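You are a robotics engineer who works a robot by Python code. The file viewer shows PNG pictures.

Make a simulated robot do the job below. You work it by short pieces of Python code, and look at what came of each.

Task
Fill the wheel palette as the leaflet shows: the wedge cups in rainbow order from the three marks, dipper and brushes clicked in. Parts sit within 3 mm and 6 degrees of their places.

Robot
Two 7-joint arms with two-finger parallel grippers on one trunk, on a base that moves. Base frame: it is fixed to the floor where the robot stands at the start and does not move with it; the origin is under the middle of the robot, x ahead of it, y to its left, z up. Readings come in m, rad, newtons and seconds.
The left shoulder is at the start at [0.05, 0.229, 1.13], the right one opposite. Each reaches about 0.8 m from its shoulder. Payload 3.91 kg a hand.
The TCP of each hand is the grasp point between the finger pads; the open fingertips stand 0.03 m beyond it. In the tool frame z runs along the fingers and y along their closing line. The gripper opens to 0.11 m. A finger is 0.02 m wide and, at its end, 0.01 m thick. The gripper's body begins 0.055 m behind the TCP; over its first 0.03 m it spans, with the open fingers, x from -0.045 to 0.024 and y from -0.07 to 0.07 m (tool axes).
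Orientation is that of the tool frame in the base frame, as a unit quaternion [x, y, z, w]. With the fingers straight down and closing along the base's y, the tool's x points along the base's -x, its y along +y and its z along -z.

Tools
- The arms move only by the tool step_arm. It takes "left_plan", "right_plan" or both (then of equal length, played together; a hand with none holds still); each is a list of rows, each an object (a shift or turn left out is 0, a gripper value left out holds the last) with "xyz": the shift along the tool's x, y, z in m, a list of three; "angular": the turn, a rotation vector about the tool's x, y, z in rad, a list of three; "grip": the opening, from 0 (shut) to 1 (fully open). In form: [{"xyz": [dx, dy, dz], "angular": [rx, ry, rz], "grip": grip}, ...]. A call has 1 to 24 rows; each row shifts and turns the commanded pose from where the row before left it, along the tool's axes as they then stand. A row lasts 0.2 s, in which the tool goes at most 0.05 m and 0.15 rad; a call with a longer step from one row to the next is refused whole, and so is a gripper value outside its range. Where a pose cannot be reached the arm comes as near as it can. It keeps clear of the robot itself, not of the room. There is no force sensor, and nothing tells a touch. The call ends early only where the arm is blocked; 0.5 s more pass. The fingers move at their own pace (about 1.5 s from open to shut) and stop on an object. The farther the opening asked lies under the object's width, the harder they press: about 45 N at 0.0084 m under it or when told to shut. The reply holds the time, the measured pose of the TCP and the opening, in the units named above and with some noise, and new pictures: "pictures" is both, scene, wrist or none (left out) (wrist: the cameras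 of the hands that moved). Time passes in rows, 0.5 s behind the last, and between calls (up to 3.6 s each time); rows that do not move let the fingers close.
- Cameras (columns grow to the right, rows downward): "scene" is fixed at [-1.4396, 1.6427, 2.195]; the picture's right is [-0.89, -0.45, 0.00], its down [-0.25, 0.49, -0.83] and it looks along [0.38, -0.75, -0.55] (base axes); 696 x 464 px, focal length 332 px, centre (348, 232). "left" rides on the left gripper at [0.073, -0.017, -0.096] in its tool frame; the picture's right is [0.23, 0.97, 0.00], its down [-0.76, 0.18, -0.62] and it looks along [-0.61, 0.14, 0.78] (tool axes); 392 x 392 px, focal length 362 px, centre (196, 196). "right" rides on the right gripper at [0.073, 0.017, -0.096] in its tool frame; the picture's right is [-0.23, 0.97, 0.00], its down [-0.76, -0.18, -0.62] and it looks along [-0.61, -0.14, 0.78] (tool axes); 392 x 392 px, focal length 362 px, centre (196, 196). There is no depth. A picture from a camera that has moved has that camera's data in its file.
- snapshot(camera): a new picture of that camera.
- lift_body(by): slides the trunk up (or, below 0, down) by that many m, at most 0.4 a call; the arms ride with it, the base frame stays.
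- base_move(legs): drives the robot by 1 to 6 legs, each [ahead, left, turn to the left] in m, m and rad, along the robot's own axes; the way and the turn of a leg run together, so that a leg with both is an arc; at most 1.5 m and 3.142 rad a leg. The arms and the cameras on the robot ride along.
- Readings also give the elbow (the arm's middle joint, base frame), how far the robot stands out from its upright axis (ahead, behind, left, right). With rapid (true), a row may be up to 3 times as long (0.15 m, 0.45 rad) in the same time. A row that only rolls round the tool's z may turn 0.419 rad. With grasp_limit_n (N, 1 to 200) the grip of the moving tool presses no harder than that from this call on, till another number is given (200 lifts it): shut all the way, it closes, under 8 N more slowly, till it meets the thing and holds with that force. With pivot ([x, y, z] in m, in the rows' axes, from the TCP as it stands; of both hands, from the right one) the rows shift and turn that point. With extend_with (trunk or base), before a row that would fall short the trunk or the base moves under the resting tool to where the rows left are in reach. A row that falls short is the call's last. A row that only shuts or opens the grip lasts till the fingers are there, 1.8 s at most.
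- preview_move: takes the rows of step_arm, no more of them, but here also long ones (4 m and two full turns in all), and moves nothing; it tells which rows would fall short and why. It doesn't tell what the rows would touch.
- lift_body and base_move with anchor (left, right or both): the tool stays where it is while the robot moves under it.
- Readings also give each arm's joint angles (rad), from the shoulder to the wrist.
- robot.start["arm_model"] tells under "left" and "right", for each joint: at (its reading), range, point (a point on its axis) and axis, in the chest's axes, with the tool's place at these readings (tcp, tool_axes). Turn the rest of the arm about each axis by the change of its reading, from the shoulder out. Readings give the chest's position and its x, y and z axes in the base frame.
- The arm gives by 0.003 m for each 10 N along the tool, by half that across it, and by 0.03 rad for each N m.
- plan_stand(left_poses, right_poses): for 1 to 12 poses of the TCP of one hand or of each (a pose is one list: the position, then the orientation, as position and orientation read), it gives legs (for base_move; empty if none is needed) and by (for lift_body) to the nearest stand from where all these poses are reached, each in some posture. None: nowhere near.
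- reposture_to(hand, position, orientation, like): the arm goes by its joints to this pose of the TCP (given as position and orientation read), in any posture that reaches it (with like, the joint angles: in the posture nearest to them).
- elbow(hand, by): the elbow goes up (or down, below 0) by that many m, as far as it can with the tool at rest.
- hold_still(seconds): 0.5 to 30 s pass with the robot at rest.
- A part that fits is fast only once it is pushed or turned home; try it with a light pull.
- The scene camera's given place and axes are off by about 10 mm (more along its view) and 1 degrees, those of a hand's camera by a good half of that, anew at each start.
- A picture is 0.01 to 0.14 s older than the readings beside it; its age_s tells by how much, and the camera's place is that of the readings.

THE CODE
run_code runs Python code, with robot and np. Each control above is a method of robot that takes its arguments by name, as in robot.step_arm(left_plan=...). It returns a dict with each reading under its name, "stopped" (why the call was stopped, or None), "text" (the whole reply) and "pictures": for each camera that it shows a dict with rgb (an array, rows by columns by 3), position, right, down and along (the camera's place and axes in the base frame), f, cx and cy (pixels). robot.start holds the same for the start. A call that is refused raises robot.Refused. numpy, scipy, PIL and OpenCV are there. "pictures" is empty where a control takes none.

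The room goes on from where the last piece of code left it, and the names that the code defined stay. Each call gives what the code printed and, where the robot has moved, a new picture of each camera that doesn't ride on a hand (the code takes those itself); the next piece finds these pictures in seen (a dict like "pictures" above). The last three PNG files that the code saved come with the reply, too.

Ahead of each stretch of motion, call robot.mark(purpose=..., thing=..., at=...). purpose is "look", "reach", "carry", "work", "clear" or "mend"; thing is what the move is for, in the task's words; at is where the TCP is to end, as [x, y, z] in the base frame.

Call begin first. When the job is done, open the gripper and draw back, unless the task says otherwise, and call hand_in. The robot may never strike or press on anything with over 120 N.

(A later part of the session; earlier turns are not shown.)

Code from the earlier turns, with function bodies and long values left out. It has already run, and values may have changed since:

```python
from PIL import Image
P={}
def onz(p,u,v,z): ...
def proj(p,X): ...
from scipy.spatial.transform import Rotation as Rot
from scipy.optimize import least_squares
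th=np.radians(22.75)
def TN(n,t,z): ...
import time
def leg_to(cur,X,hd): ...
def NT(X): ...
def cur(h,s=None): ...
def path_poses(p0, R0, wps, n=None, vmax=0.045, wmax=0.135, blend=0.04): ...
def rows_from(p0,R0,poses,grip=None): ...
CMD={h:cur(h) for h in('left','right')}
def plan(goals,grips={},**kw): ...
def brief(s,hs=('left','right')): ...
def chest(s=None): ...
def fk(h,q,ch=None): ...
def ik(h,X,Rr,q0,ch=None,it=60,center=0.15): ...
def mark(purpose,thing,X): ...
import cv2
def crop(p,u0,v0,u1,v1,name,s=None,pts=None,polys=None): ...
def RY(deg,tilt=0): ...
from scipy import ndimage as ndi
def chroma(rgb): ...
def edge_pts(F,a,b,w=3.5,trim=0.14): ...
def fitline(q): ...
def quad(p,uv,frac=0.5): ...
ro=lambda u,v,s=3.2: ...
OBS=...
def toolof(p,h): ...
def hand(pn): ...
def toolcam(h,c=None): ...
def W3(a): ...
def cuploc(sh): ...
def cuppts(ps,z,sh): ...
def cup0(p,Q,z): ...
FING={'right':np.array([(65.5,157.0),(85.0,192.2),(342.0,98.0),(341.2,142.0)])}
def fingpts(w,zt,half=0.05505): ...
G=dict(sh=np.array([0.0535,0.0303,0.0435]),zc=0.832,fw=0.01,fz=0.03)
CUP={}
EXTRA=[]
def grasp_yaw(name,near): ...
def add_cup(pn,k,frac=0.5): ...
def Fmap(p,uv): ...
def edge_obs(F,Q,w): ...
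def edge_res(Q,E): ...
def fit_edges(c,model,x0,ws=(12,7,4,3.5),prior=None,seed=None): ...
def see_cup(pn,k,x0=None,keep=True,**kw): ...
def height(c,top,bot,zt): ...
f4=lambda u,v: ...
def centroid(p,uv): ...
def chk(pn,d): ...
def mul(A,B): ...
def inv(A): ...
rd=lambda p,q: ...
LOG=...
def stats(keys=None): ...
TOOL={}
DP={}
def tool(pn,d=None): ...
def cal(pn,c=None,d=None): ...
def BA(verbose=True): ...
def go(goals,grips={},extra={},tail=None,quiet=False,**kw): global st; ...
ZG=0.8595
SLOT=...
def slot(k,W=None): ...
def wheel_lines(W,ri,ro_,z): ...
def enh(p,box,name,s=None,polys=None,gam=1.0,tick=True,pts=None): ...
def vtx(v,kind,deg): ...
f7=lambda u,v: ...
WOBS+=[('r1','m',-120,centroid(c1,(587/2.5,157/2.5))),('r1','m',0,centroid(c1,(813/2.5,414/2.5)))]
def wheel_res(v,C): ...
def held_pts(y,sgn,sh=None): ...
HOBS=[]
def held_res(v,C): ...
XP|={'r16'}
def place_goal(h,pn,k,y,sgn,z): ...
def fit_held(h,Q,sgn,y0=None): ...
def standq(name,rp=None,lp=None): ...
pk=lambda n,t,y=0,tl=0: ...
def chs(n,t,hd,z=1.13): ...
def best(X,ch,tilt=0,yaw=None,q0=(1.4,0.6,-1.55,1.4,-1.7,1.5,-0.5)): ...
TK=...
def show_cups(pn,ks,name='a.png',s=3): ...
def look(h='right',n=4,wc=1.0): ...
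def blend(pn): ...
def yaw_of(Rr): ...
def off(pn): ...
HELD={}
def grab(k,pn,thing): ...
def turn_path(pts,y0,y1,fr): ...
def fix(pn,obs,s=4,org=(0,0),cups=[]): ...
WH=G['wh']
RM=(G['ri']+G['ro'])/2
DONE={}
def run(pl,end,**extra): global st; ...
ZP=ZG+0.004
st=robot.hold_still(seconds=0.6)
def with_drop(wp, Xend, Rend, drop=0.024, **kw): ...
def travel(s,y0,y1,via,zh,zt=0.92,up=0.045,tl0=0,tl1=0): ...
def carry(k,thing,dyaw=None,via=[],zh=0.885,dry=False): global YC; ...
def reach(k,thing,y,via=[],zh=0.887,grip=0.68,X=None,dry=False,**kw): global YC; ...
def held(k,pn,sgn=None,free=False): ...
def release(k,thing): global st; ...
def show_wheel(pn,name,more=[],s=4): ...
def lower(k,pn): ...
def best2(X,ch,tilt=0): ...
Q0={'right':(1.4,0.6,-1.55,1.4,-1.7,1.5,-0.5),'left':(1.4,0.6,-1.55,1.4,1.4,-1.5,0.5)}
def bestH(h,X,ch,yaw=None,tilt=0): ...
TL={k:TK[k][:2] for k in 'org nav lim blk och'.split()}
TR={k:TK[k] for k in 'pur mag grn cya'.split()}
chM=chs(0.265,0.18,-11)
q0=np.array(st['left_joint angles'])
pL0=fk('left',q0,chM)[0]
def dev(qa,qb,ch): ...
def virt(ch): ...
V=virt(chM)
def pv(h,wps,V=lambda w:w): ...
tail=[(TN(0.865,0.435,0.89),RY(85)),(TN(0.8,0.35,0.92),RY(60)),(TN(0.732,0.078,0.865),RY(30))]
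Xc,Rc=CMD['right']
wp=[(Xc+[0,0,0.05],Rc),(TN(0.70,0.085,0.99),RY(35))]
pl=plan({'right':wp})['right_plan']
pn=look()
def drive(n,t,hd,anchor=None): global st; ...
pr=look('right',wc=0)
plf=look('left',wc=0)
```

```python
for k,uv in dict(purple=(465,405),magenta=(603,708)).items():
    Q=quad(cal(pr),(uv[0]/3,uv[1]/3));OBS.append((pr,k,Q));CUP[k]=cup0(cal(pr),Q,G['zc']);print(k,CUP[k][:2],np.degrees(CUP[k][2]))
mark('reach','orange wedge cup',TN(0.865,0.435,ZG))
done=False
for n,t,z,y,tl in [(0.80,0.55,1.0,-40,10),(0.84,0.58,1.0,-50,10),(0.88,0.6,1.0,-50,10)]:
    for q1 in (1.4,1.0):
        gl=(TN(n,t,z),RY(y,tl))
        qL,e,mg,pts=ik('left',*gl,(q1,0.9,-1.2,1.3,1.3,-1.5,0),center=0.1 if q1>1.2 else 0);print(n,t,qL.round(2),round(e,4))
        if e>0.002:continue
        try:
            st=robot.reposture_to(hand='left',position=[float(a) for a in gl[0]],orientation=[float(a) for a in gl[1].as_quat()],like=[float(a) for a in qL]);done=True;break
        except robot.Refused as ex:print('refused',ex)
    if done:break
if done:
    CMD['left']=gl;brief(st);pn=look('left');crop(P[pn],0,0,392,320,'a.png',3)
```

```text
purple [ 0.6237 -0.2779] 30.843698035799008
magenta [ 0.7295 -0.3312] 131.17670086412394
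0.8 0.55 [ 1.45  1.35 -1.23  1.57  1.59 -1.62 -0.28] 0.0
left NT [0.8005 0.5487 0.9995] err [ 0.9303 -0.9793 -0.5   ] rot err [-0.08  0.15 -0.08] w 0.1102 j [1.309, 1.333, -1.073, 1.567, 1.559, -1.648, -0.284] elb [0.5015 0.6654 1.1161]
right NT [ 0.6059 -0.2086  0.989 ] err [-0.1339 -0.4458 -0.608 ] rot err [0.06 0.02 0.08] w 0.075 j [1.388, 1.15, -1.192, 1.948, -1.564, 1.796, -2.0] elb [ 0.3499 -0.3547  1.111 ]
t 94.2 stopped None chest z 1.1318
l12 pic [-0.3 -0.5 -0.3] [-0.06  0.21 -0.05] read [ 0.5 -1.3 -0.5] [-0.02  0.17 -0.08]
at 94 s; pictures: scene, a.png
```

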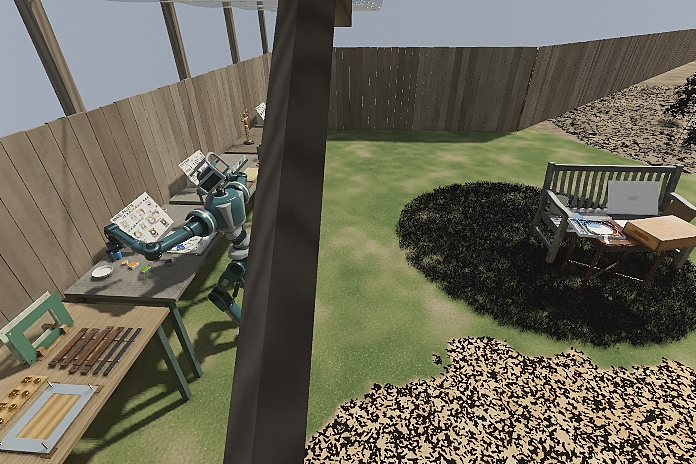

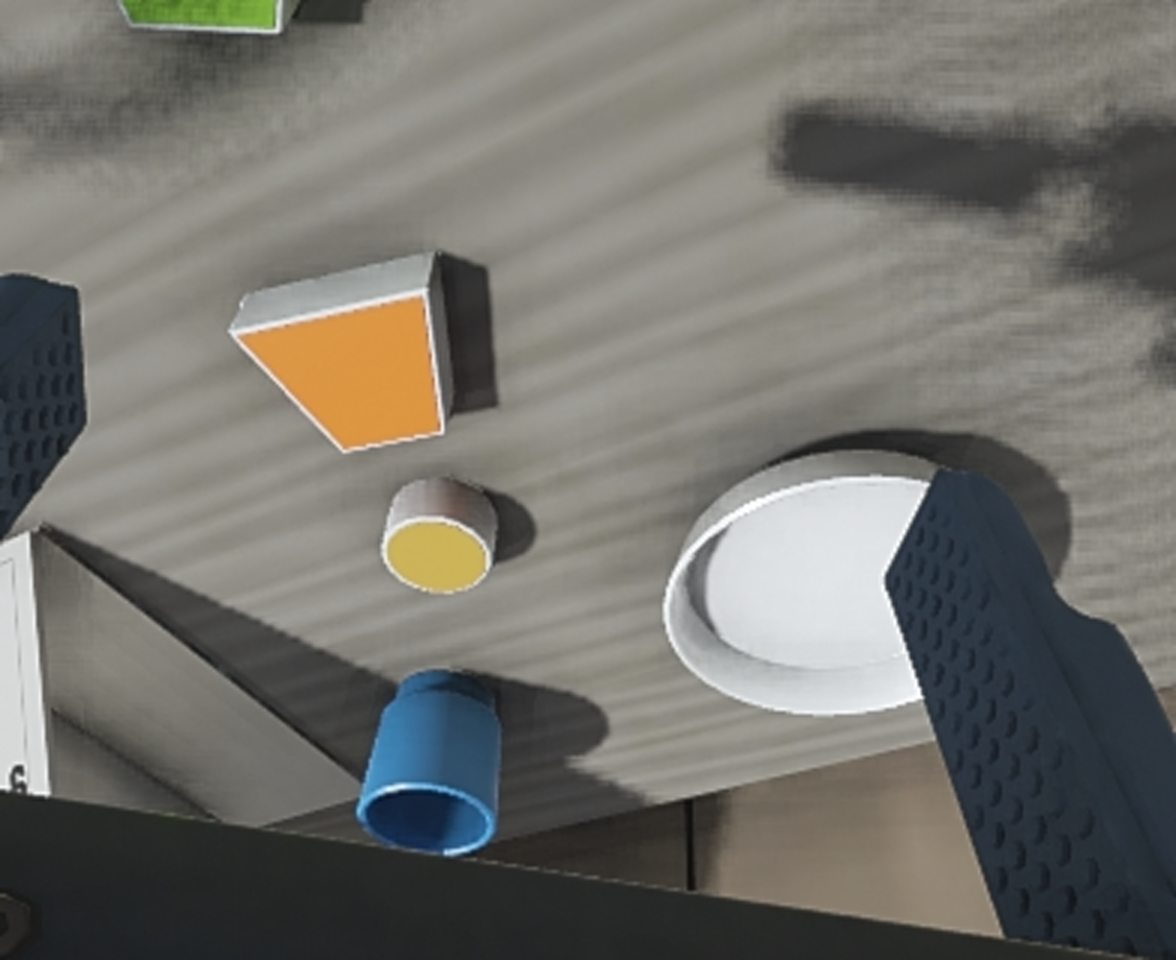

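```python
a=cv2.resize(np.clip(P['l11']['rgb'][80:160,0:50],0,255).astype(np.uint8),None,fx=10,fy=10,interpolation=cv2.INTER_CUBIC)
b=cv2.resize(np.clip(P['l11']['rgb'][140:220,280:340],0,255).astype(np.uint8),None,fx=10,fy=10,interpolation=cv2.INTER_CUBIC)
Image.fromarray(np.hstack([a,b])).save('a.png')
crop(P['l12'],100,135,330,295,'b.png',6)
print(proj(toolcam('left'),fingpts(0.0095,0.03)))
```

```text
[[ 53.3737  95.9948]
 [ 53.9837 141.0349]
 [334.5034 154.9996]
 [314.4798 191.282 ]]
at 94 s; pictures: a.png, b.png
```

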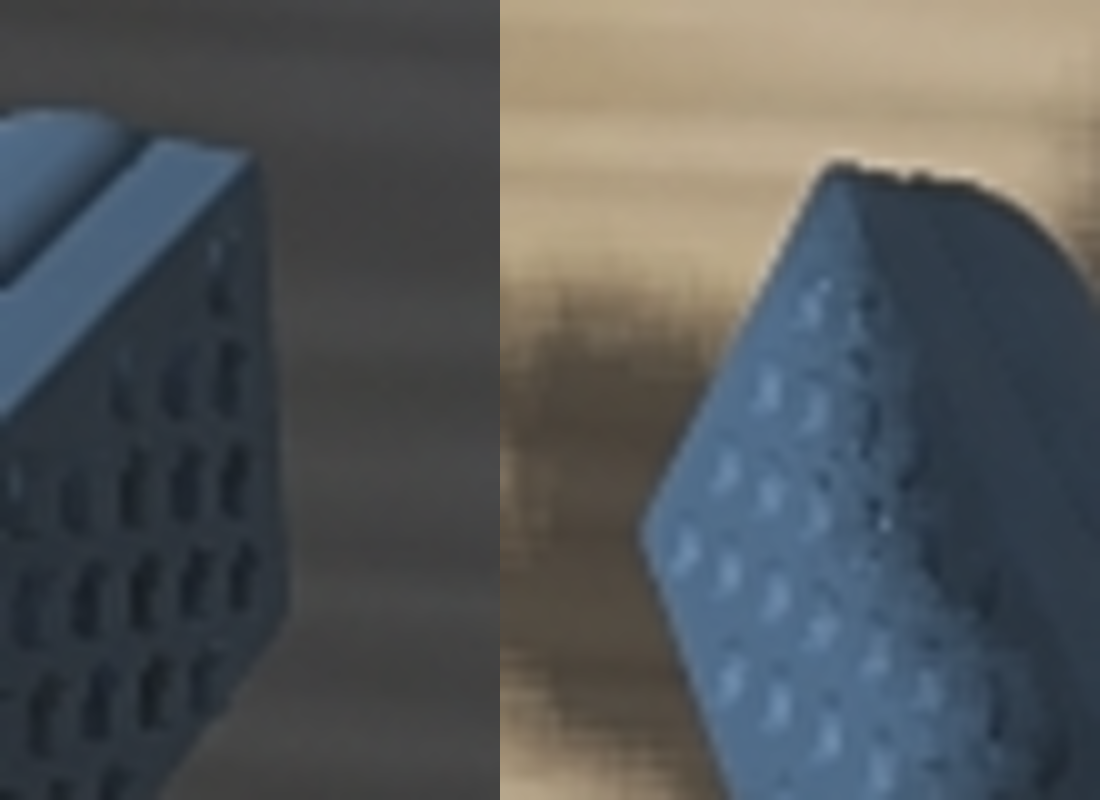

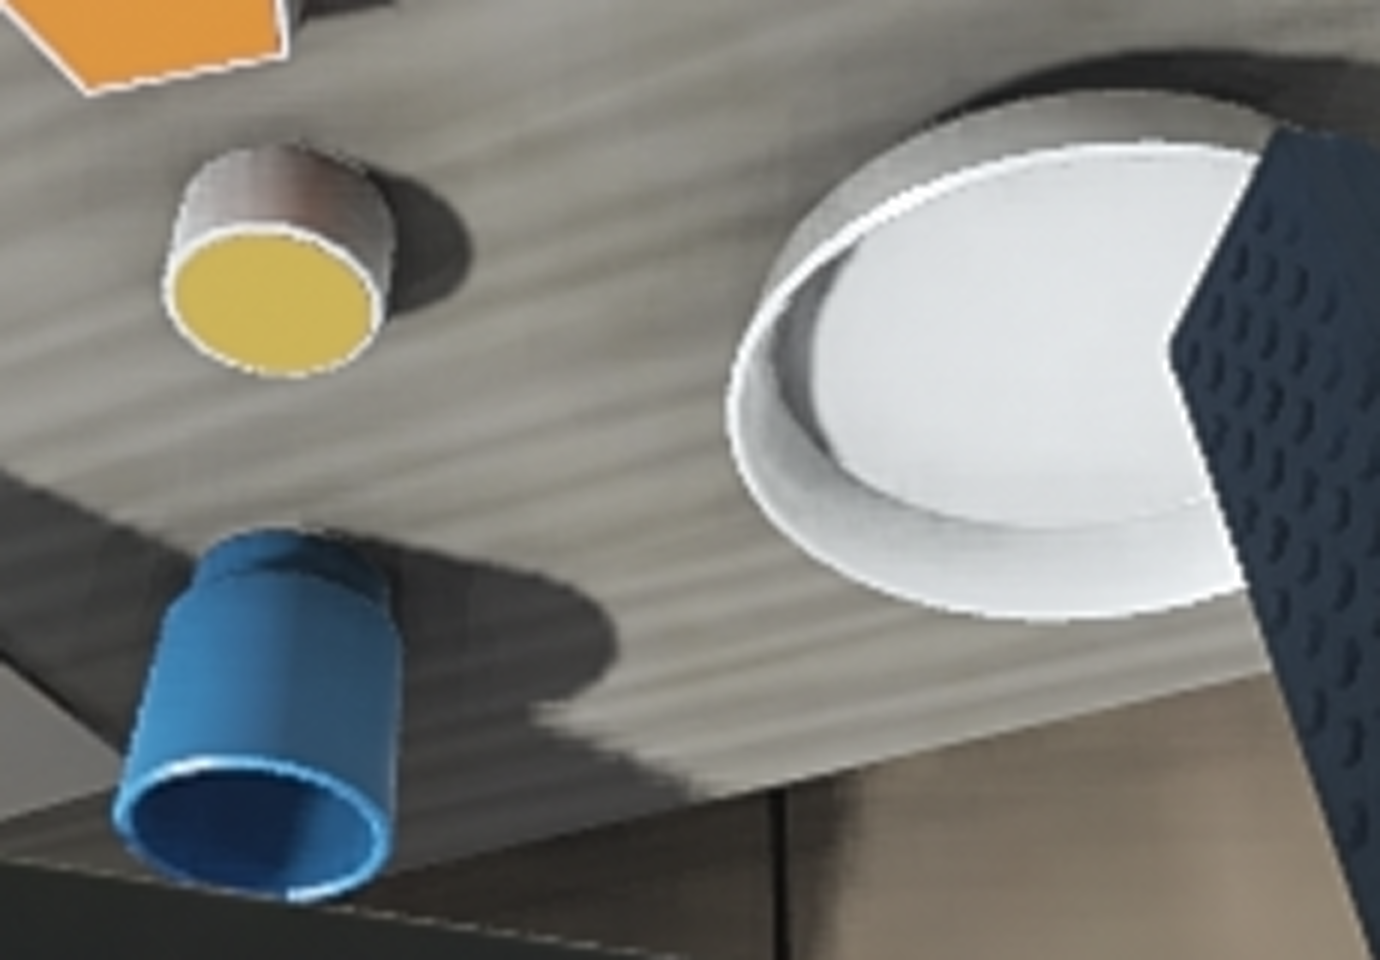

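```python
FING['left']=np.array([(25.7,95.3),(28.9,140.9),(313.0,156.2),(293.7,193.8)])
OBS.append(('l12','orange',quad(cal('l12'),(120,120))))
LOG['l1']=dict(read=rd([0.0741,0.7481,1.0581],[-0.195,0.981,0.0,0.001]));TOOL.pop('l1',None)
G['edge']=np.array([0.428,0.0]);G['side']=0.717
EDG=[('left',(335/2.5,348/2.5)),('left',(975/2.5,252/2.5)),('l1',(5/2.5,149/2.5)),('l1',(585/2.5,278/2.5)),('right',(228/2.5,557/2.5)),('right',(975/2.5,88/2.5))]
SID=[('l1',(585/2.5,278/2.5)),('l1',(450/2.5,720/2.5)),('l11',(540/3,10/3)),('l11',(542/3,860/3))]
def edge_r(v,C):
    z=v['zc'][0]-0.0185;a=[NT(onz(C(pn),*uv,z)) for pn,uv in EDG];b=[NT(onz(C(pn),*uv,z)) for pn,uv in SID]
    return [('edge',np.array([(x[0]-v['edge'][0]-v['edge'][1]*x[1])/0.001 for x in a])),('side',np.array([(x[1]-v['side'][0]+v['edge'][1]*(x[0]-0.43))/0.001 for x in b]))]
XP|={'left','l1','l11'};EXTRA.append(edge_r)
t0=time.time();v=BA(False);print(time.time()-t0)
def upd():
    global WH,RM
    WH=G['wh'];RM=(G['ri']+G['ro'])/2
upd();print(CUP['orange'][:2],np.degrees(CUP['orange'][2]))
H='left';YCs={'left':-40,'right':-32}
def off(pn):
    h=hand(pn);Xp,Rt=tool(pn);return CMD[h][0]-Xp,CMD[h][1]*Rot.from_matrix(Rt).inv()
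def yawnow(h):
    y=yaw_of(CMD[h][1]);return y+360*np.round((YCs[h]-y)/360)
def with_drop(h,wp,Xend,Rend,drop=0.024,**kw):
    ps=path_poses(*CMD[h],wp+[(Xend+[0,0,drop],Rend)],**kw)
    ps[-1]=(Xend+[0,0,drop*0.8],Rend);ps+=[(Xend+[0,0,drop*0.25],Rend),(Xend,Rend)]
    return rows_from(*CMD[h],ps)
def travel(h,s,y1,via,zh,zt=0.92,up=0.045,tl0=0,tl1=0):
    X0=NT(CMD[h][0]);s=np.array(s);y0=yawnow(h)
    fm=np.array(via[-1][:2] if via else X0[:2]);u2=(s-fm)/np.linalg.norm(s-fm)
    pts=([TN(*X0[:2],X0[2]+up)] if up else [])+[TN(*a[:2],a[2] if len(a)>2 else zt) for a in via]+([] if via or not up else [TN(*(X0[:2]+s)/2,zt)])+[TN(*(s-0.025*u2),max(zt-0.003,zh+0.03))]
    ds=np.cumsum([np.linalg.norm(b-a) for a,b in zip([CMD[h][0]]+pts,pts)]);u0=0.03 if up else 0;fr=np.clip((ds-u0)/(ds[-1]-u0+0.01),0,1)
    wp=[(X,RY(y0+(y1-y0)*f,tl0+(tl1-tl0)*f)) for X,f in zip(pts,fr)];end=(TN(*s,zh),RY(y1,tl1))
    pl=with_drop(h,wp,*end,wmax=0.142)
    t=robot.preview_move(**{h+'_plan':pl[:24]})['text'];print('turn',round(y1-y0),len(pl),t)
    return pl,end,'every row' in t
def run(plans,**extra):
    # plans: hand -> (rows,end pose)
    global st
    n=max(len(p[0]) for p in plans.values());Z={'xyz':[0,0,0]}
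    rows={h+'_plan':p[0]+[Z]*(n-len(p[0])) for h,p in plans.items()}
    for i in range(0,n,24):
        st=robot.step_arm(**{k:r[i:i+24] for k,r in rows.items()},**extra)
        if st['stopped']:print(st['text']);raise RuntimeError('stopped')
    for h,p in plans.items():CMD[h]=p[1]
    brief(st,list(plans))
def reach(h,k,thing,y,via=[],zh=0.887,grip=0.68,X=None,dry=False,other=None,**kw):
    s=CUP[k][:2] if X is None else X
    pl,end,ok=travel(h,s,y,via,zh,**kw)
    if dry or not ok:return None
    mark('reach',thing,TN(*s,ZG));pl[2 if kw.get('up',1) else 0]['grip']=grip
    run({h:(pl,end),**(other or {})});YCs[h]=y;return look(h)
def grab(k,pn):
    h=hand(pn);y=grasp_yaw(k,yawnow(h));dX,dR=off(pn)
    go({h:[(TN(*CUP[k][:2],ZG)+dX,dR*RY(y))]},vmax=0.015,tail={h:[{'grip':0.0}]},extra=dict(grasp_limit_n=20))
    pn=look(h,wc=2);sgn=1 if np.cos(CUP[k][2]-np.radians(y+90))>0 else -1
    assert 0.043<st[h+'_grip_width']<0.048
    held(k,pn,sgn);HELD[k]['g']=dict(HELD[k]);return pn
def held(k,pn,sgn=None,free=False):
    h=hand(pn);sgn=sgn or HELD[k]['sgn'];c=dict(toolcam(h),rgb=P[pn]['rgb'])
    y0=HELD[k]['y'] if k in HELD else np.array([0,0,0.0195,0,0,0])
    pr=(lambda y:y[4:]/0.02) if free else (lambda y:np.r_[y[1]/0.0001,y[3]/0.001,y[4]/0.0005,y[5]/0.003])
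    y,E=fit_edges(c,lambda y:held_pts(y,sgn),y0,prior=pr)
    print('held',k,sgn,'xyz',(y[:3]*1000).round(2),'yaw,rx,ry',np.degrees(y[3:]).round(2))
    HELD[k]=dict(HELD.get(k,{}),y=y,sgn=sgn,Q=proj(c,held_pts(y,sgn)));return pn
def carry(h,k,thing,dyaw=None,via=[],zh=0.885,dry=False,other=None):
    y0=yawnow(h);s=slot(k)
    d=(np.degrees(s[2])-HELD[k]['sgn']*90-y0+180)%360-180
    if dyaw is not None:d+=360*np.round((dyaw-d)/360)
    o=NT(RY(y0+d).apply([HELD[k]['y'][0],HELD[k]['y'][1],0]))[:2]
    pl,end,ok=travel(h,s[:2]-o,y0+d,via,zh)
    if dry or not ok:return None
    mark('carry',thing,TN(*s[:2],ZP));run({h:(pl,end),**(other or {})});YCs[h]=y0+d
    pn=look(h,n=6);held(k,pn);g=HELD[k]['g']
    if np.abs(g['Q']-HELD[k]['Q']).max()<1.3:HELD[k]['y']=(HELD[k]['y']+g['y'])/2
    else:print('moved in the hand by px',np.abs(g['Q']-HELD[k]['Q']).max())
    show_wheel(pn,'a.png',[HELD[k]['Q']]);crop(P[pn],0,0,392,290,'b.png',4);return pn
def lower(k,pn):
    h=hand(pn);Hh=HELD[k];Xp,Rt=tool(pn)
    zp=ZP+(Hh['y'][2]-0.0198)+(CMD[h][0][2]-Xp[2])
    gq=place_goal(h,pn,k,Hh['y'],Hh['sgn'],zp);print('z cmd',round(zp,4))
    go({h:[(gq[0]+[0,0,0.014],gq[1]),gq]},vmax=0.008,blend=0.003)
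    p2=look(h,wc=3);held(k,p2);sl=np.abs(HELD[k]['Q']-Hh['Q']).max();print('slip px',sl.round(1))
    dz=tool(p2)[0][2]-zp;ok=sl<2 and dz<0.0018
    if not ok:show_wheel(p2,'a.png',[Hh['Q']])
    return p2,ok
def release(h,k,thing):
    global st
    mark('clear',thing,CMD[h][0]+[0,0,0.05])
    st=robot.step_arm(**{h+'_plan':[{'grip':0.53}]})
    p2=look(h,wc=3);H0=HELD[k];held(k,p2,free=True);Hh=HELD[k];print('shift px',np.abs(Hh['Q']-H0['Q']).max().round(1))
    Xp,Rt=tool(p2);W=NT(held_pts(Hh['y'],Hh['sgn'])@Rt.T+Xp);print('rest: off slot',((W.mean(0)[:2]-slot(k)[:2])*1000).round(1),'top z',W[:,2]);DONE[k]=p2
    show_wheel(p2,'rel.png',[H0['Q']],3)
    assert W[:,2].mean()<0.8462 and np.abs(Hh['y'][4:]).max()<0.04
    return p2
for y in (grasp_yaw('orange',-90),grasp_yaw('orange',90)):
    pl_=y+((SLOT['orange']-np.degrees(CUP['orange'][2]))+180)%360-180
    print(y,bestH('left',TN(*CUP['orange'][:2],0.86),chest(),y)[1].round(2),pl_,bestH('left',TN(*slot('orange')[:2],0.86),chest(),pl_)[1].round(2))
```

```text
left [ 1.7 11.5  1.2 15.2 -0.3  2.5] +- [0.6 0.9 0.8 5.  4.4 2.8]
right [ 3.3 -0.7 -1.4  4.4 -7.9  5.8] +- [0.3 0.3 0.7 1.5 1.5 1.7]
sh [0.0535 0.0304 0.0431] [0.25 0.16 0.2 ]
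zc [0.8397] [1.08]
fw [0.0096] [0.1]
fz [0.0299] [0.68]
wh [0.6871 0.1565 0.0009] [0.32 0.3  1.8 ]
ri [0.0658] [0.17]
ro [0.1154] [0.28]
zw [0.8294] [0.85]
zf [0.8233] [1.18]
rm [0.0911] [0.43]
h_blue [ 0.0003 -0.0001  0.0192 -0.0017] [0.42 0.14 0.93 2.31]
edge [ 0.4287 -0.0034] [1.25 1.92]
side [0.7235] [1.62]
r16o165:2.0
6.3465399742126465
[0.8573 0.4502] 167.97627932757007
-102.02372067242993 [ 1.37  0.93 -1.52  1.28  1.49 -1.43 -1.23] 30.0 [ 1.42  0.18 -1.63  1.36  1.45 -1.46  1.92]
77.97627932757007 [ 1.37  0.93 -1.52  1.28  1.49 -1.43  1.91] 210.0 [ 0.67 -0.4   0.23  1.38 -0.83 -2.01  3.  ]
at 94 s; pictures: none, as the robot has not moved
```

```python
pn=reach('left','orange','orange wedge cup',grasp_yaw('orange',-100),up=0,tl0=10,via=[(0.83,0.50,0.955)],zh=0.889)
show_cups(pn,['orange']);q=see_cup(pn,'orange');v=BA(False);upd()
```

```text
turn -62 11 every row is in reach
left NT [0.8588 0.45   0.8888] err [ 1.5184  0.4594 -0.2   ] rot err [ 0.02 -0.16 -0.01] w 0.0752 j [1.265, 0.929, -1.244, 1.307, 1.375, -1.597, -1.239] elb [0.5916 0.5903 1.0745]
t 96.9 stopped None chest z 1.1296
l13 pic [-0.2 -0.4 -0.3] [-0.07 -0.08 -0.  ] read [ 1.6 -0.2 -0.2] [-0.05 -0.15 -0.01]
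  edges [66 54 36 64] rms 0.24 out 0
l13 orange [0.8575 0.4527] 167.6 moved [0.2807 2.5465] -0.4
left [ 1.5 10.8  1.  11.2  1.5  0.6] +- [0.5 0.7 0.8 3.7 3.5 2.4]
right [ 3.2 -0.7 -1.4  4.5 -7.5  5.8] +- [0.3 0.3 0.7 1.5 1.5 1.7]
sh [0.0535 0.0303 0.0431] [0.23 0.15 0.18]
zc [0.8396] [0.98]
fw [0.0096] [0.1]
fz [0.0298] [0.68]
wh [0.6871 0.1565 0.0009] [0.32 0.3  1.79]
ri [0.0658] [0.17]
ro [0.1153] [0.28]
zw [0.8294] [0.85]
zf [0.8233] [1.17]
rm [0.091] [0.43]
h_blue [ 0.0003 -0.0001  0.0192 -0.0017] [0.38 0.13 0.88 2.32]
edge [ 0.4287 -0.0038] [1.14 1.87]
side [0.7245] [1.37]
r16o165:2.0
at 97 s; pictures: scene, a.png
```

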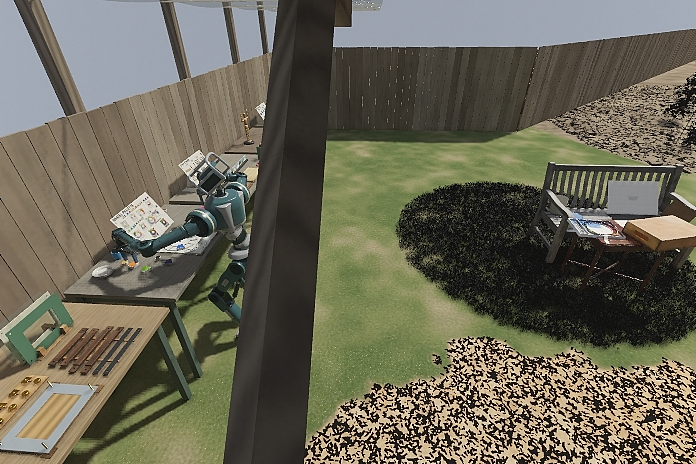

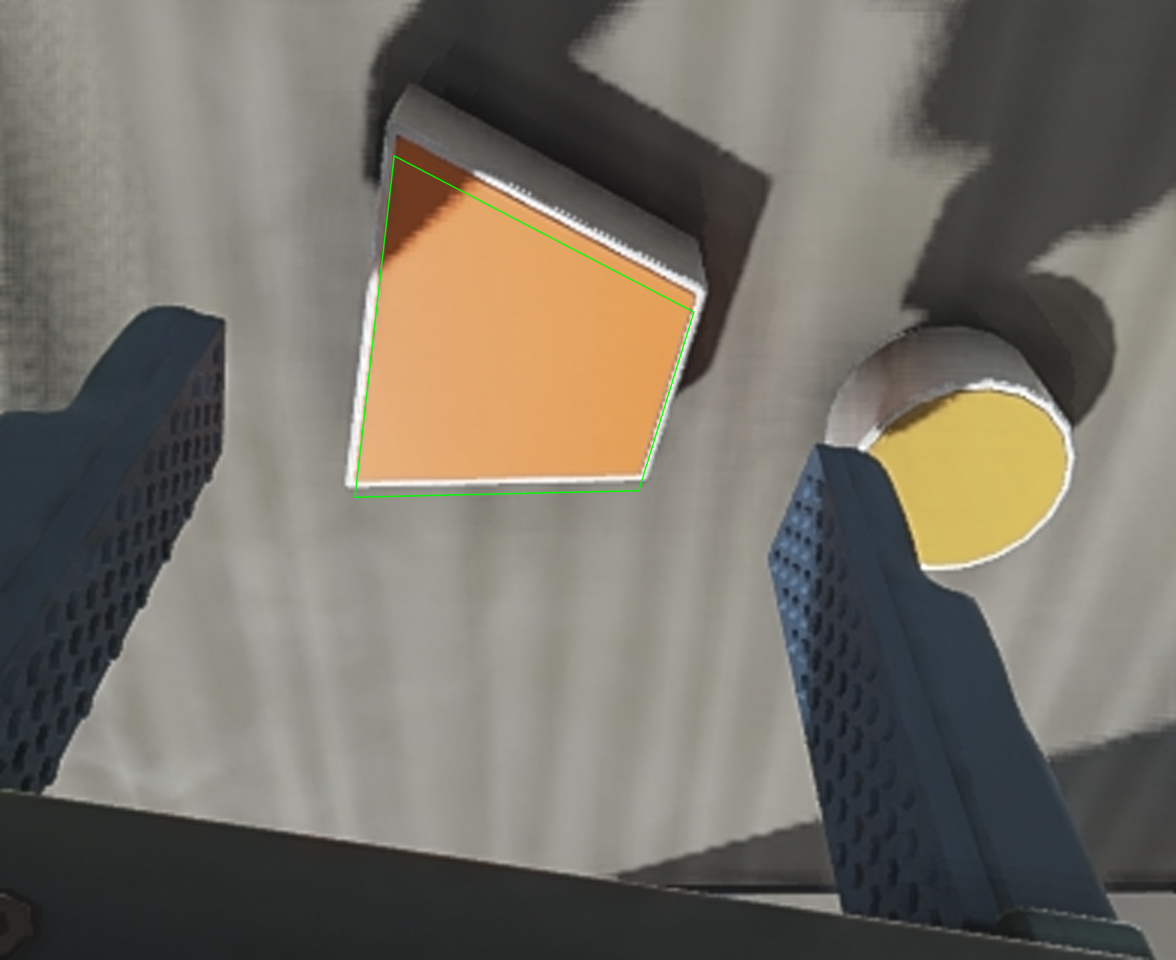

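```python
def circ(x,z,r,n=48):
    a=np.linspace(0,2*np.pi,n,endpoint=False);return W3(np.stack([x[0]+r*np.cos(a),x[1]+r*np.sin(a),np.full(n,z)],1))
def contour_obs(F,C,w,lo=0.45,step=0.3):
    out=[];ss=np.arange(-w,w+.01,0.25);m_=C.mean(0)
    for i in range(len(C)):
        d=C[(i+1)%len(C)]-C[i-1];nn=np.array([d[1],-d[0]])/np.linalg.norm(d)
        if nn@(C[i]-m_)<0:nn=-nn
        q=C[i]+ss[:,None]*nn
        if q.min()<1 or q.max()>391:continue
        f=ndi.map_coordinates(F,[q[:,1]-.5,q[:,0]-.5],order=1);f0,f1=f[:5].mean(),f[-5:].mean()
        if f0<lo or f0-f1<step:continue
        g=(f-f1)/(f0-f1);k=np.where((g[:-1]>=.5)&(g[1:]<.5))[0]
        if len(k)==1:k=k[0];out.append(C[i]+(ss[k]+0.25*(g[k]-.5)/(g[k]-g[k+1]))*nn)
    return np.array(out)
def onz_many(c,E,z):
    d=c['along']+np.outer(E[:,0]-196,c['right'])/362+np.outer(E[:,1]-196,c['down'])/362
    return NT(c['position']+d*((z-c['position'][2])/d[:,2])[:,None])
def fit_circ(c,E,z,x0,r=None):
    W=onz_many(c,E,z)[:,:2]
    o=least_squares(lambda x:(np.linalg.norm(W-x[:2],axis=1)-(r or x[2]))/0.0003,[x0[0],x0[1],x0[2] if len(x0)>2 else 0.016],x_scale=0.001,loss='cauchy')
    return o.x,np.median(np.abs(o.fun))*0.3
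def see_disc(pn,x0,z,r0,F=None,r=None,ws=(9,5,3.5)):
    c=cal(pn);x=np.array([*x0[:2],r0]);F=Fmap(c,proj(c,TN(*x0[:2],z))) if F is None else F
    for w in ws:
        E=contour_obs(F,proj(c,circ(x,z,x[2],72)),w);x,e=fit_circ(c,E,z,x,r)
    return x,E,e
for p_,uv in(('l12',(438/3,556/3)),('l13',(968/3,478/3))):
    x,E,e=see_disc(p_,NT(onz(cal(p_),*uv,0.842)),0.842,0.016)
    for z in(0.84,0.843,0.846):print(p_,z,len(E),*fit_circ(cal(p_),E,z,x))
print(CUP['orange'])
d=x[:2]-CUP['orange'][:2];a=CUP['orange'][2];print('along radial',d@[np.cos(a),np.sin(a)],'across',d@[-np.sin(a),np.cos(a)])
```

```text
l12 0.84 72 [0.9253 0.4321 0.0158] 0.052736346052194995
l12 0.843 72 [0.9228 0.4343 0.0156] 0.05209457905643294
l12 0.846 72 [0.9203 0.4364 0.0154] 0.0514520735208435
l13 0.84 53 [0.9251 0.4324 0.0159] 0.06689884914943059
l13 0.843 53 [0.9239 0.4343 0.0155] 0.06584608109620575
l13 0.846 53 [0.9227 0.4362 0.0152] 0.06477684609535253
[0.8574 0.4517 2.9294]
along radial -0.06917889202809857 across 0.0035905872265557834
at 97 s; pictures: none, as the robot has not moved
```

```python
PAN={'ochre':np.array([0.9252,0.4322])}
def grab(k,pn,pre=None):
    h=hand(pn);y=grasp_yaw(k,yawnow(h));dX,dR=off(pn)
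    go({h:[(TN(*CUP[k][:2],ZG)+dX,dR*RY(y))]},{h:pre} if pre else {},vmax=0.015,tail={h:[{'grip':0.0}]},extra=dict(grasp_limit_n=20))
    pn=look(h,wc=2);sgn=1 if np.cos(CUP[k][2]-np.radians(y+90))>0 else -1
    assert 0.043<st[h+'_grip_width']<0.048
    held(k,pn,sgn);HELD[k]['g']=dict(HELD[k]);return pn
pn=grab('orange',pn,0.6);pg=pn
crop(P[pn],0,0,392,290,'c.png',3,polys=[HELD['orange']['Q']])
pn=carry('left','orange','orange wedge cup',via=[(0.775,0.33)])
```

```text
left NT [0.8573 0.4527 0.8584] err [-0.3308  0.2218 -0.2707] rot err [ 0.07 -0.07  0.14] w 0.0462 j [1.211, 0.92, -1.251, 1.285, 1.356, -1.536, -1.253] elb [0.5878 0.5872 1.0647]
t 99.6 stopped None chest z 1.1296
l14 pic [-1.3 -1.5 -0.2] [0.   0.02 0.12] read [-0.2  0.3 -0.3] [ 0.04 -0.09  0.14]
  edges [45 62 38 74] rms 0.20 out 0
held orange -1 xyz [-0.22  0.09 19.6 ] yaw,rx,ry [ 0.15 -0.01 -0.07]
turn 132 20 every row is in reach
left NT [0.7316 0.0767 0.8857] err [-0.2    -1.4825  0.7   ] rot err [-0.05  0.1  -0.23] w 0.0462 j [1.251, 0.155, -1.3, 1.384, 1.216, -1.717, 1.876] elb [0.6491 0.3643 1.0414]
t 103.9 stopped None chest z 1.1308
l15 pic [-1.5 -0.9 -0.5] [-0.03  0.04 -0.27] read [-0.8 -1.3  0.7] [-0.01  0.11 -0.23]
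  edges [48 11 38 74] rms 0.17 out 2
held orange -1 xyz [-0.46  0.18 19.93] yaw,rx,ry [-0.03  0.   -0.11]
at 104 s; pictures: scene, c.png, a.png, b.png
```

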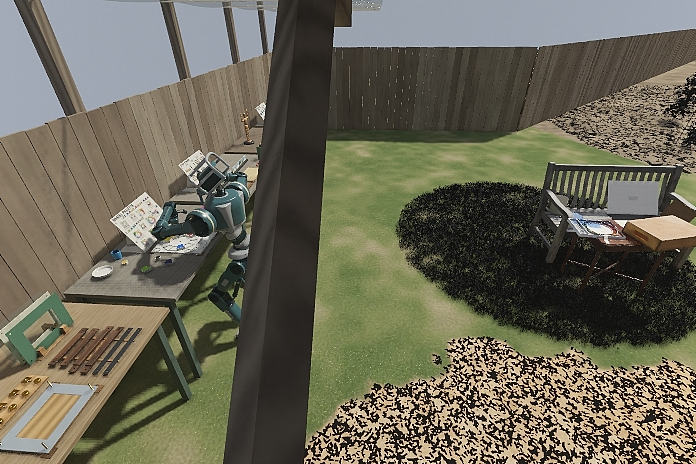

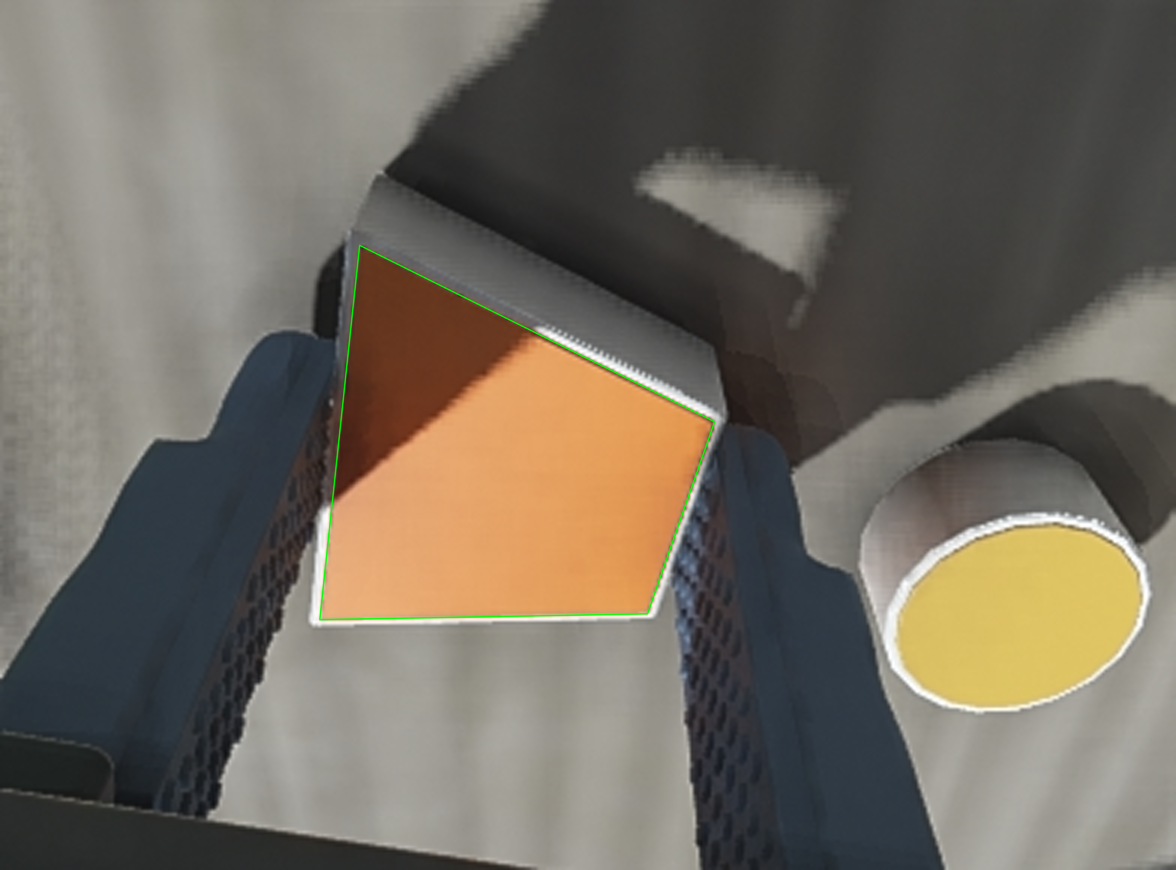

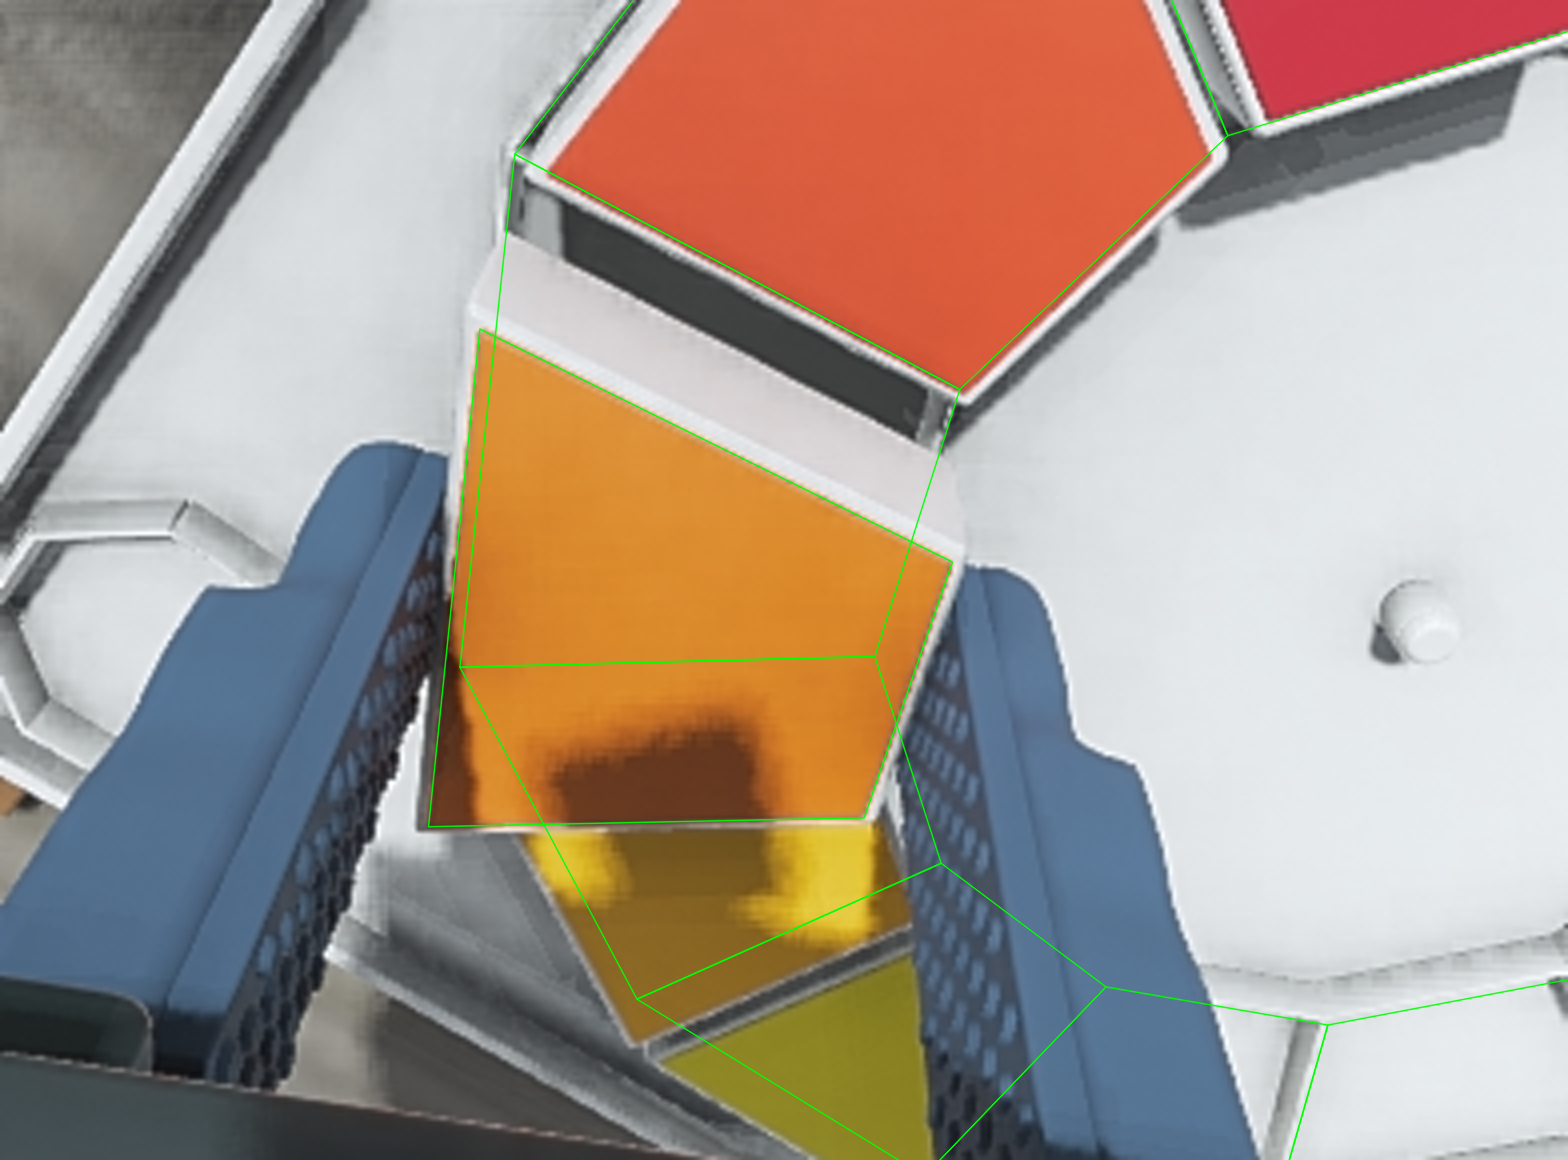

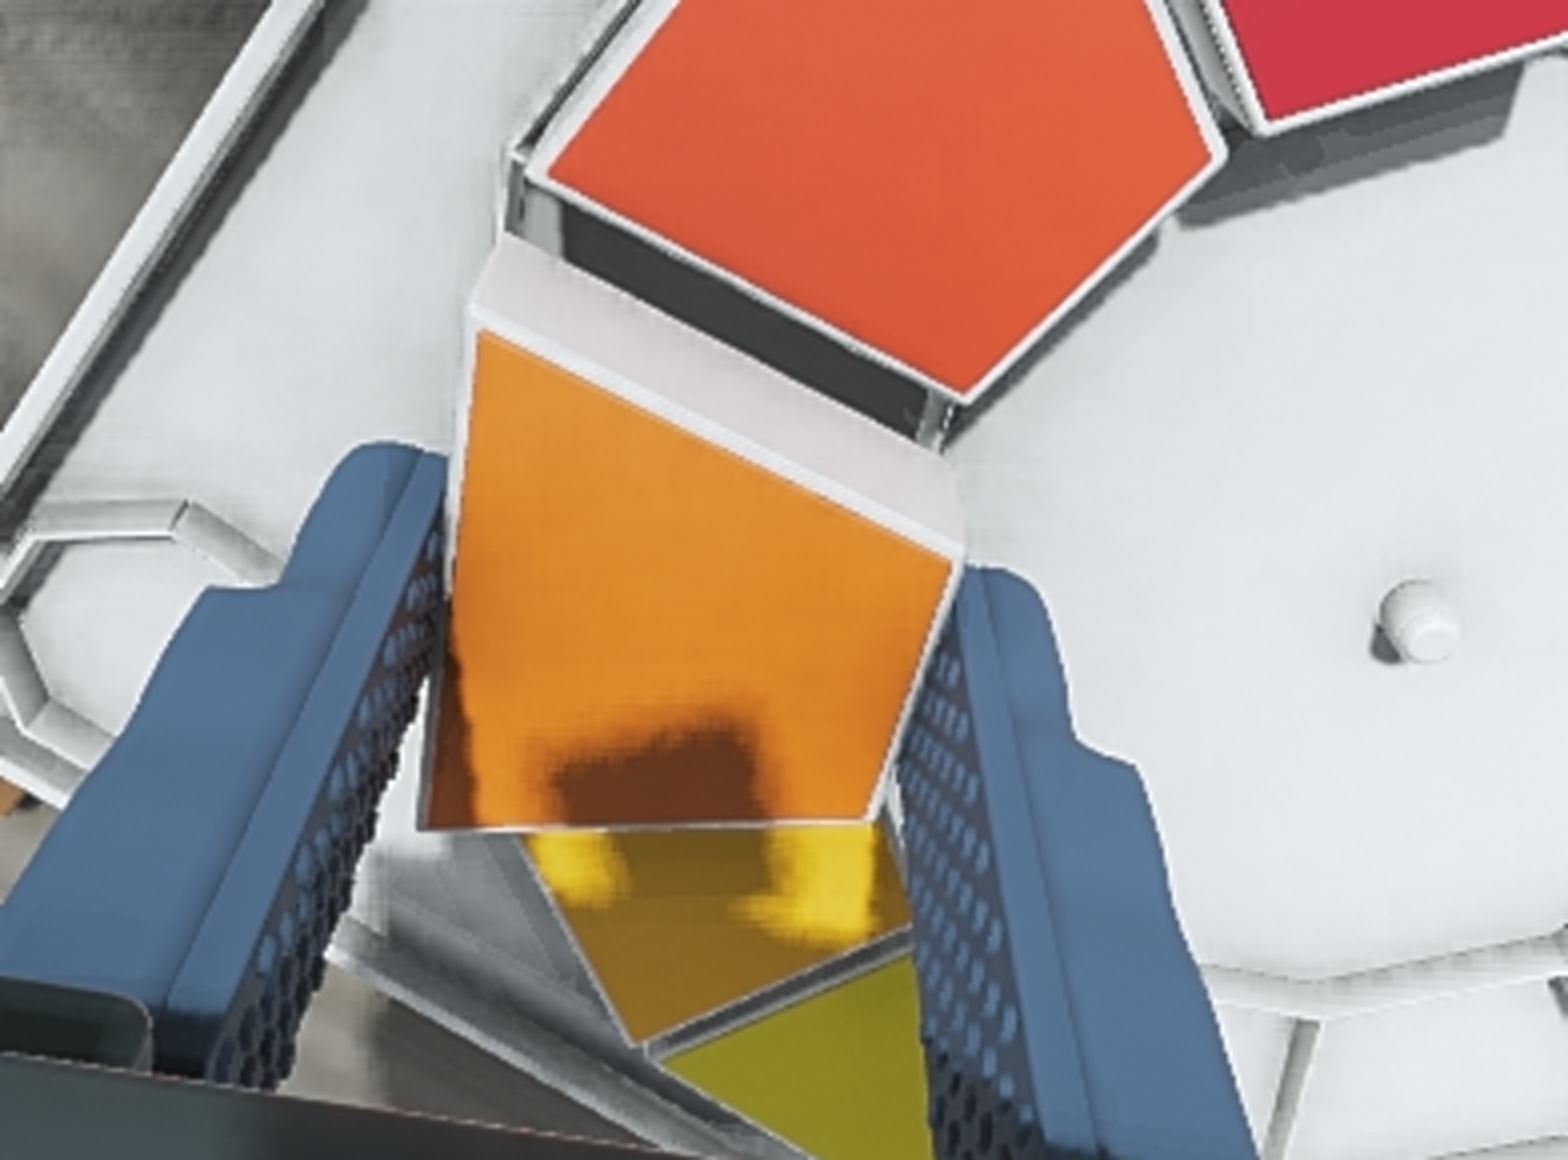

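```python
PL={};POBS=[]
G['zp']=0.8435
def placed_edges(pn,k,w=3.5,seed=None):
    c=cal(pn);x=G.get('q_'+k,slot(k));W=cuppts(x,G['zp'],G['sh'])
    if ((W-c['position'])@c['along']).min()<0.03:return None
    Q=proj(c,W);sd=Q.mean(0) if seed is None else seed
    E=edge_obs(Fmap(c,sd),Q,w)
    if len(E)<8:return None
    out=[]
    for i in range(4):
        e=E[E[:,0]==i]
        if len(e)<6:continue
        r=edge_res(Q,e);e=e[np.abs(r-np.median(r))<0.8]
        if len(e)>=6:out.append(e[np.linspace(0,len(e)-1,6).astype(int)])
    return np.vstack(out) if out else None
def add_placed(pn,ks):
    POBS[:]=[o for o in POBS if o[0]!=pn];XP.add(pn)
    for k in ks:
        sd=None
        if isinstance(k,tuple):k,sd=k[0],np.array(k[1])
        E=placed_edges(pn,k,seed=sd)
        if E is not None:
            POBS.append((pn,k,E));G.setdefault('q_'+k,slot(k));print(pn,k,np.bincount(E[:,0].astype(int),minlength=4),end='; ')
    print()
def placed_res(v,C):
    r=[(pn+'P'+k,edge_res(proj(C(pn),cuppts(v['q_'+k],v['zp'][0],v['sh'])),E)/0.4) for pn,k,E in POBS]
    for k in v:
        if k[:2]=='q_':
            a=v['wh'][2]+np.radians(SLOT[k[2:]]);rm=(v['ri'][0]+v['ro'][0])/2
            r.append((k,(v[k]-[v['wh'][0]+rm*np.cos(a),v['wh'][1]+rm*np.sin(a),a])/[0.0012,0.0012,0.015]))
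    return r
EXTRA.append(placed_res)
WOBS+=[('l15','o',-75,np.array((510,153))/4),('l15','i',45,np.array((1321,1020))/4)]
WOBS+=[('r42',k,d,np.array(uv)/3) for k,d,uv in[('o',-75,(398,148)),('o',-45,(461,385)),('i',-45,(638,310)),('i',-15,(715,408)),('i',15,(829,447)),('i',75,(1088,362))]]
add_placed('r42',['verm','amber','yellow'])
add_placed('l15',[('verm',(230,30)),('red',(330,10)),('amber',(170,235)),('yellow',(210,265))])
add_placed('r36',['verm',('red',(180,235))]);add_placed('r41',['amber',('yellow',(250,245))])
WOBS+=[('r36',k,d,np.array(uv)/3) for k,d,uv in[('o',-75,(752,160))]]+[('r41',k,d,np.array(uv)/3) for k,d,uv in[('o',-45,(361,260)),('i',-45,(769,272))]]
HOBS.append(('left','orange',-1,HELD['orange']['g']['Q']));G['h_orange']=HELD['orange']['y'][:4].copy()
def report():
    for k in G:
        if k[:2]=='q_':d=G[k]-slot(k[2:]);print(k,(d[:2]*1000).round(1),'mm',np.degrees(d[2]).round(1),'deg')
import io,contextlib
def ba():
    global v
    f=io.StringIO()
    with contextlib.redirect_stdout(f):v=BA(False)
    upd();ls=f.getvalue().split('\n');print('\n'.join(l for l in ls if l.split(' ')[0] in('left','right','wh','zc','zp','zw') or ':' in l));report()
t0=time.time();ba();print(time.time()-t0);print(DP['l15']*1000)
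held('orange','l14');ya=HELD['orange']['y'];held('orange','l15');HELD['orange']['y']=(ya+HELD['orange']['y'])/2
def show_all(pn,name='a.png',s=4):
    c=cal(pn);show_wheel(pn,name,[proj(c,cuppts(G[k],G['zp'],G['sh'])) for k in G if k[:2]=='q_' and((cuppts(G[k],G['zp'],G['sh'])-c['position'])@c['along']).min()>0.03],s)
show_all('l15')
```

```text
r42 verm [6 6 6 0]; r42 amber [6 6 6 6]; r42 yellow [6 6 6 6]; 
l15 verm [6 6 0 6]; l15 red [0 6 0 0]; l15 amber [6 6 6 0]; l15 yellow [6 0 0 6]; 
r36 verm [6 6 6 6]; r36 red [6 6 6 6]; 
r41 amber [6 6 6 6]; r41 yellow [6 6 6 6]; 
left [ 1.2 10.5  0.6  9.3  4.2  0.8] +- [0.3 0.4 0.7 2.4 1.9 1.6]
right [ 3.2 -0.8 -1.3  4.2 -7.7  5.2] +- [0.2 0.3 0.7 1.3 1.2 1.5]
zc [0.839] [0.84]
wh [0.6871 0.1565 0.0014] [0.25 0.26 1.51]
zw [0.8294] [0.8]
zp [0.8427] [0.8]
r16o165:2.0 r42o-75:2.6 r42o-45:2.6 r42i15:1.5 r36o-75:1.8 r41o-45:1.7
q_verm [-0.6 -0.2] mm -0.1 deg
q_amber [0.6 0.2] mm 0.0 deg
q_yellow [-0.1 -0.6] mm 0.2 deg
q_red [-0.2 -0.5] mm -0.2 deg
17.217850923538208
[-0.3714  0.1424  0.747   0.2298  0.5854 -0.83  ]
  edges [45 62 38 74] rms 0.19 out 0
held orange -1 xyz [-0.46  0.09 19.89] yaw,rx,ry [ 0.18 -0.01 -0.15]
  edges [48 11 38 74] rms 0.17 out 2
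held orange -1 xyz [-0.68  0.17 20.23] yaw,rx,ry [-0.01 -0.   -0.13]
at 104 s; pictures: a.png
```

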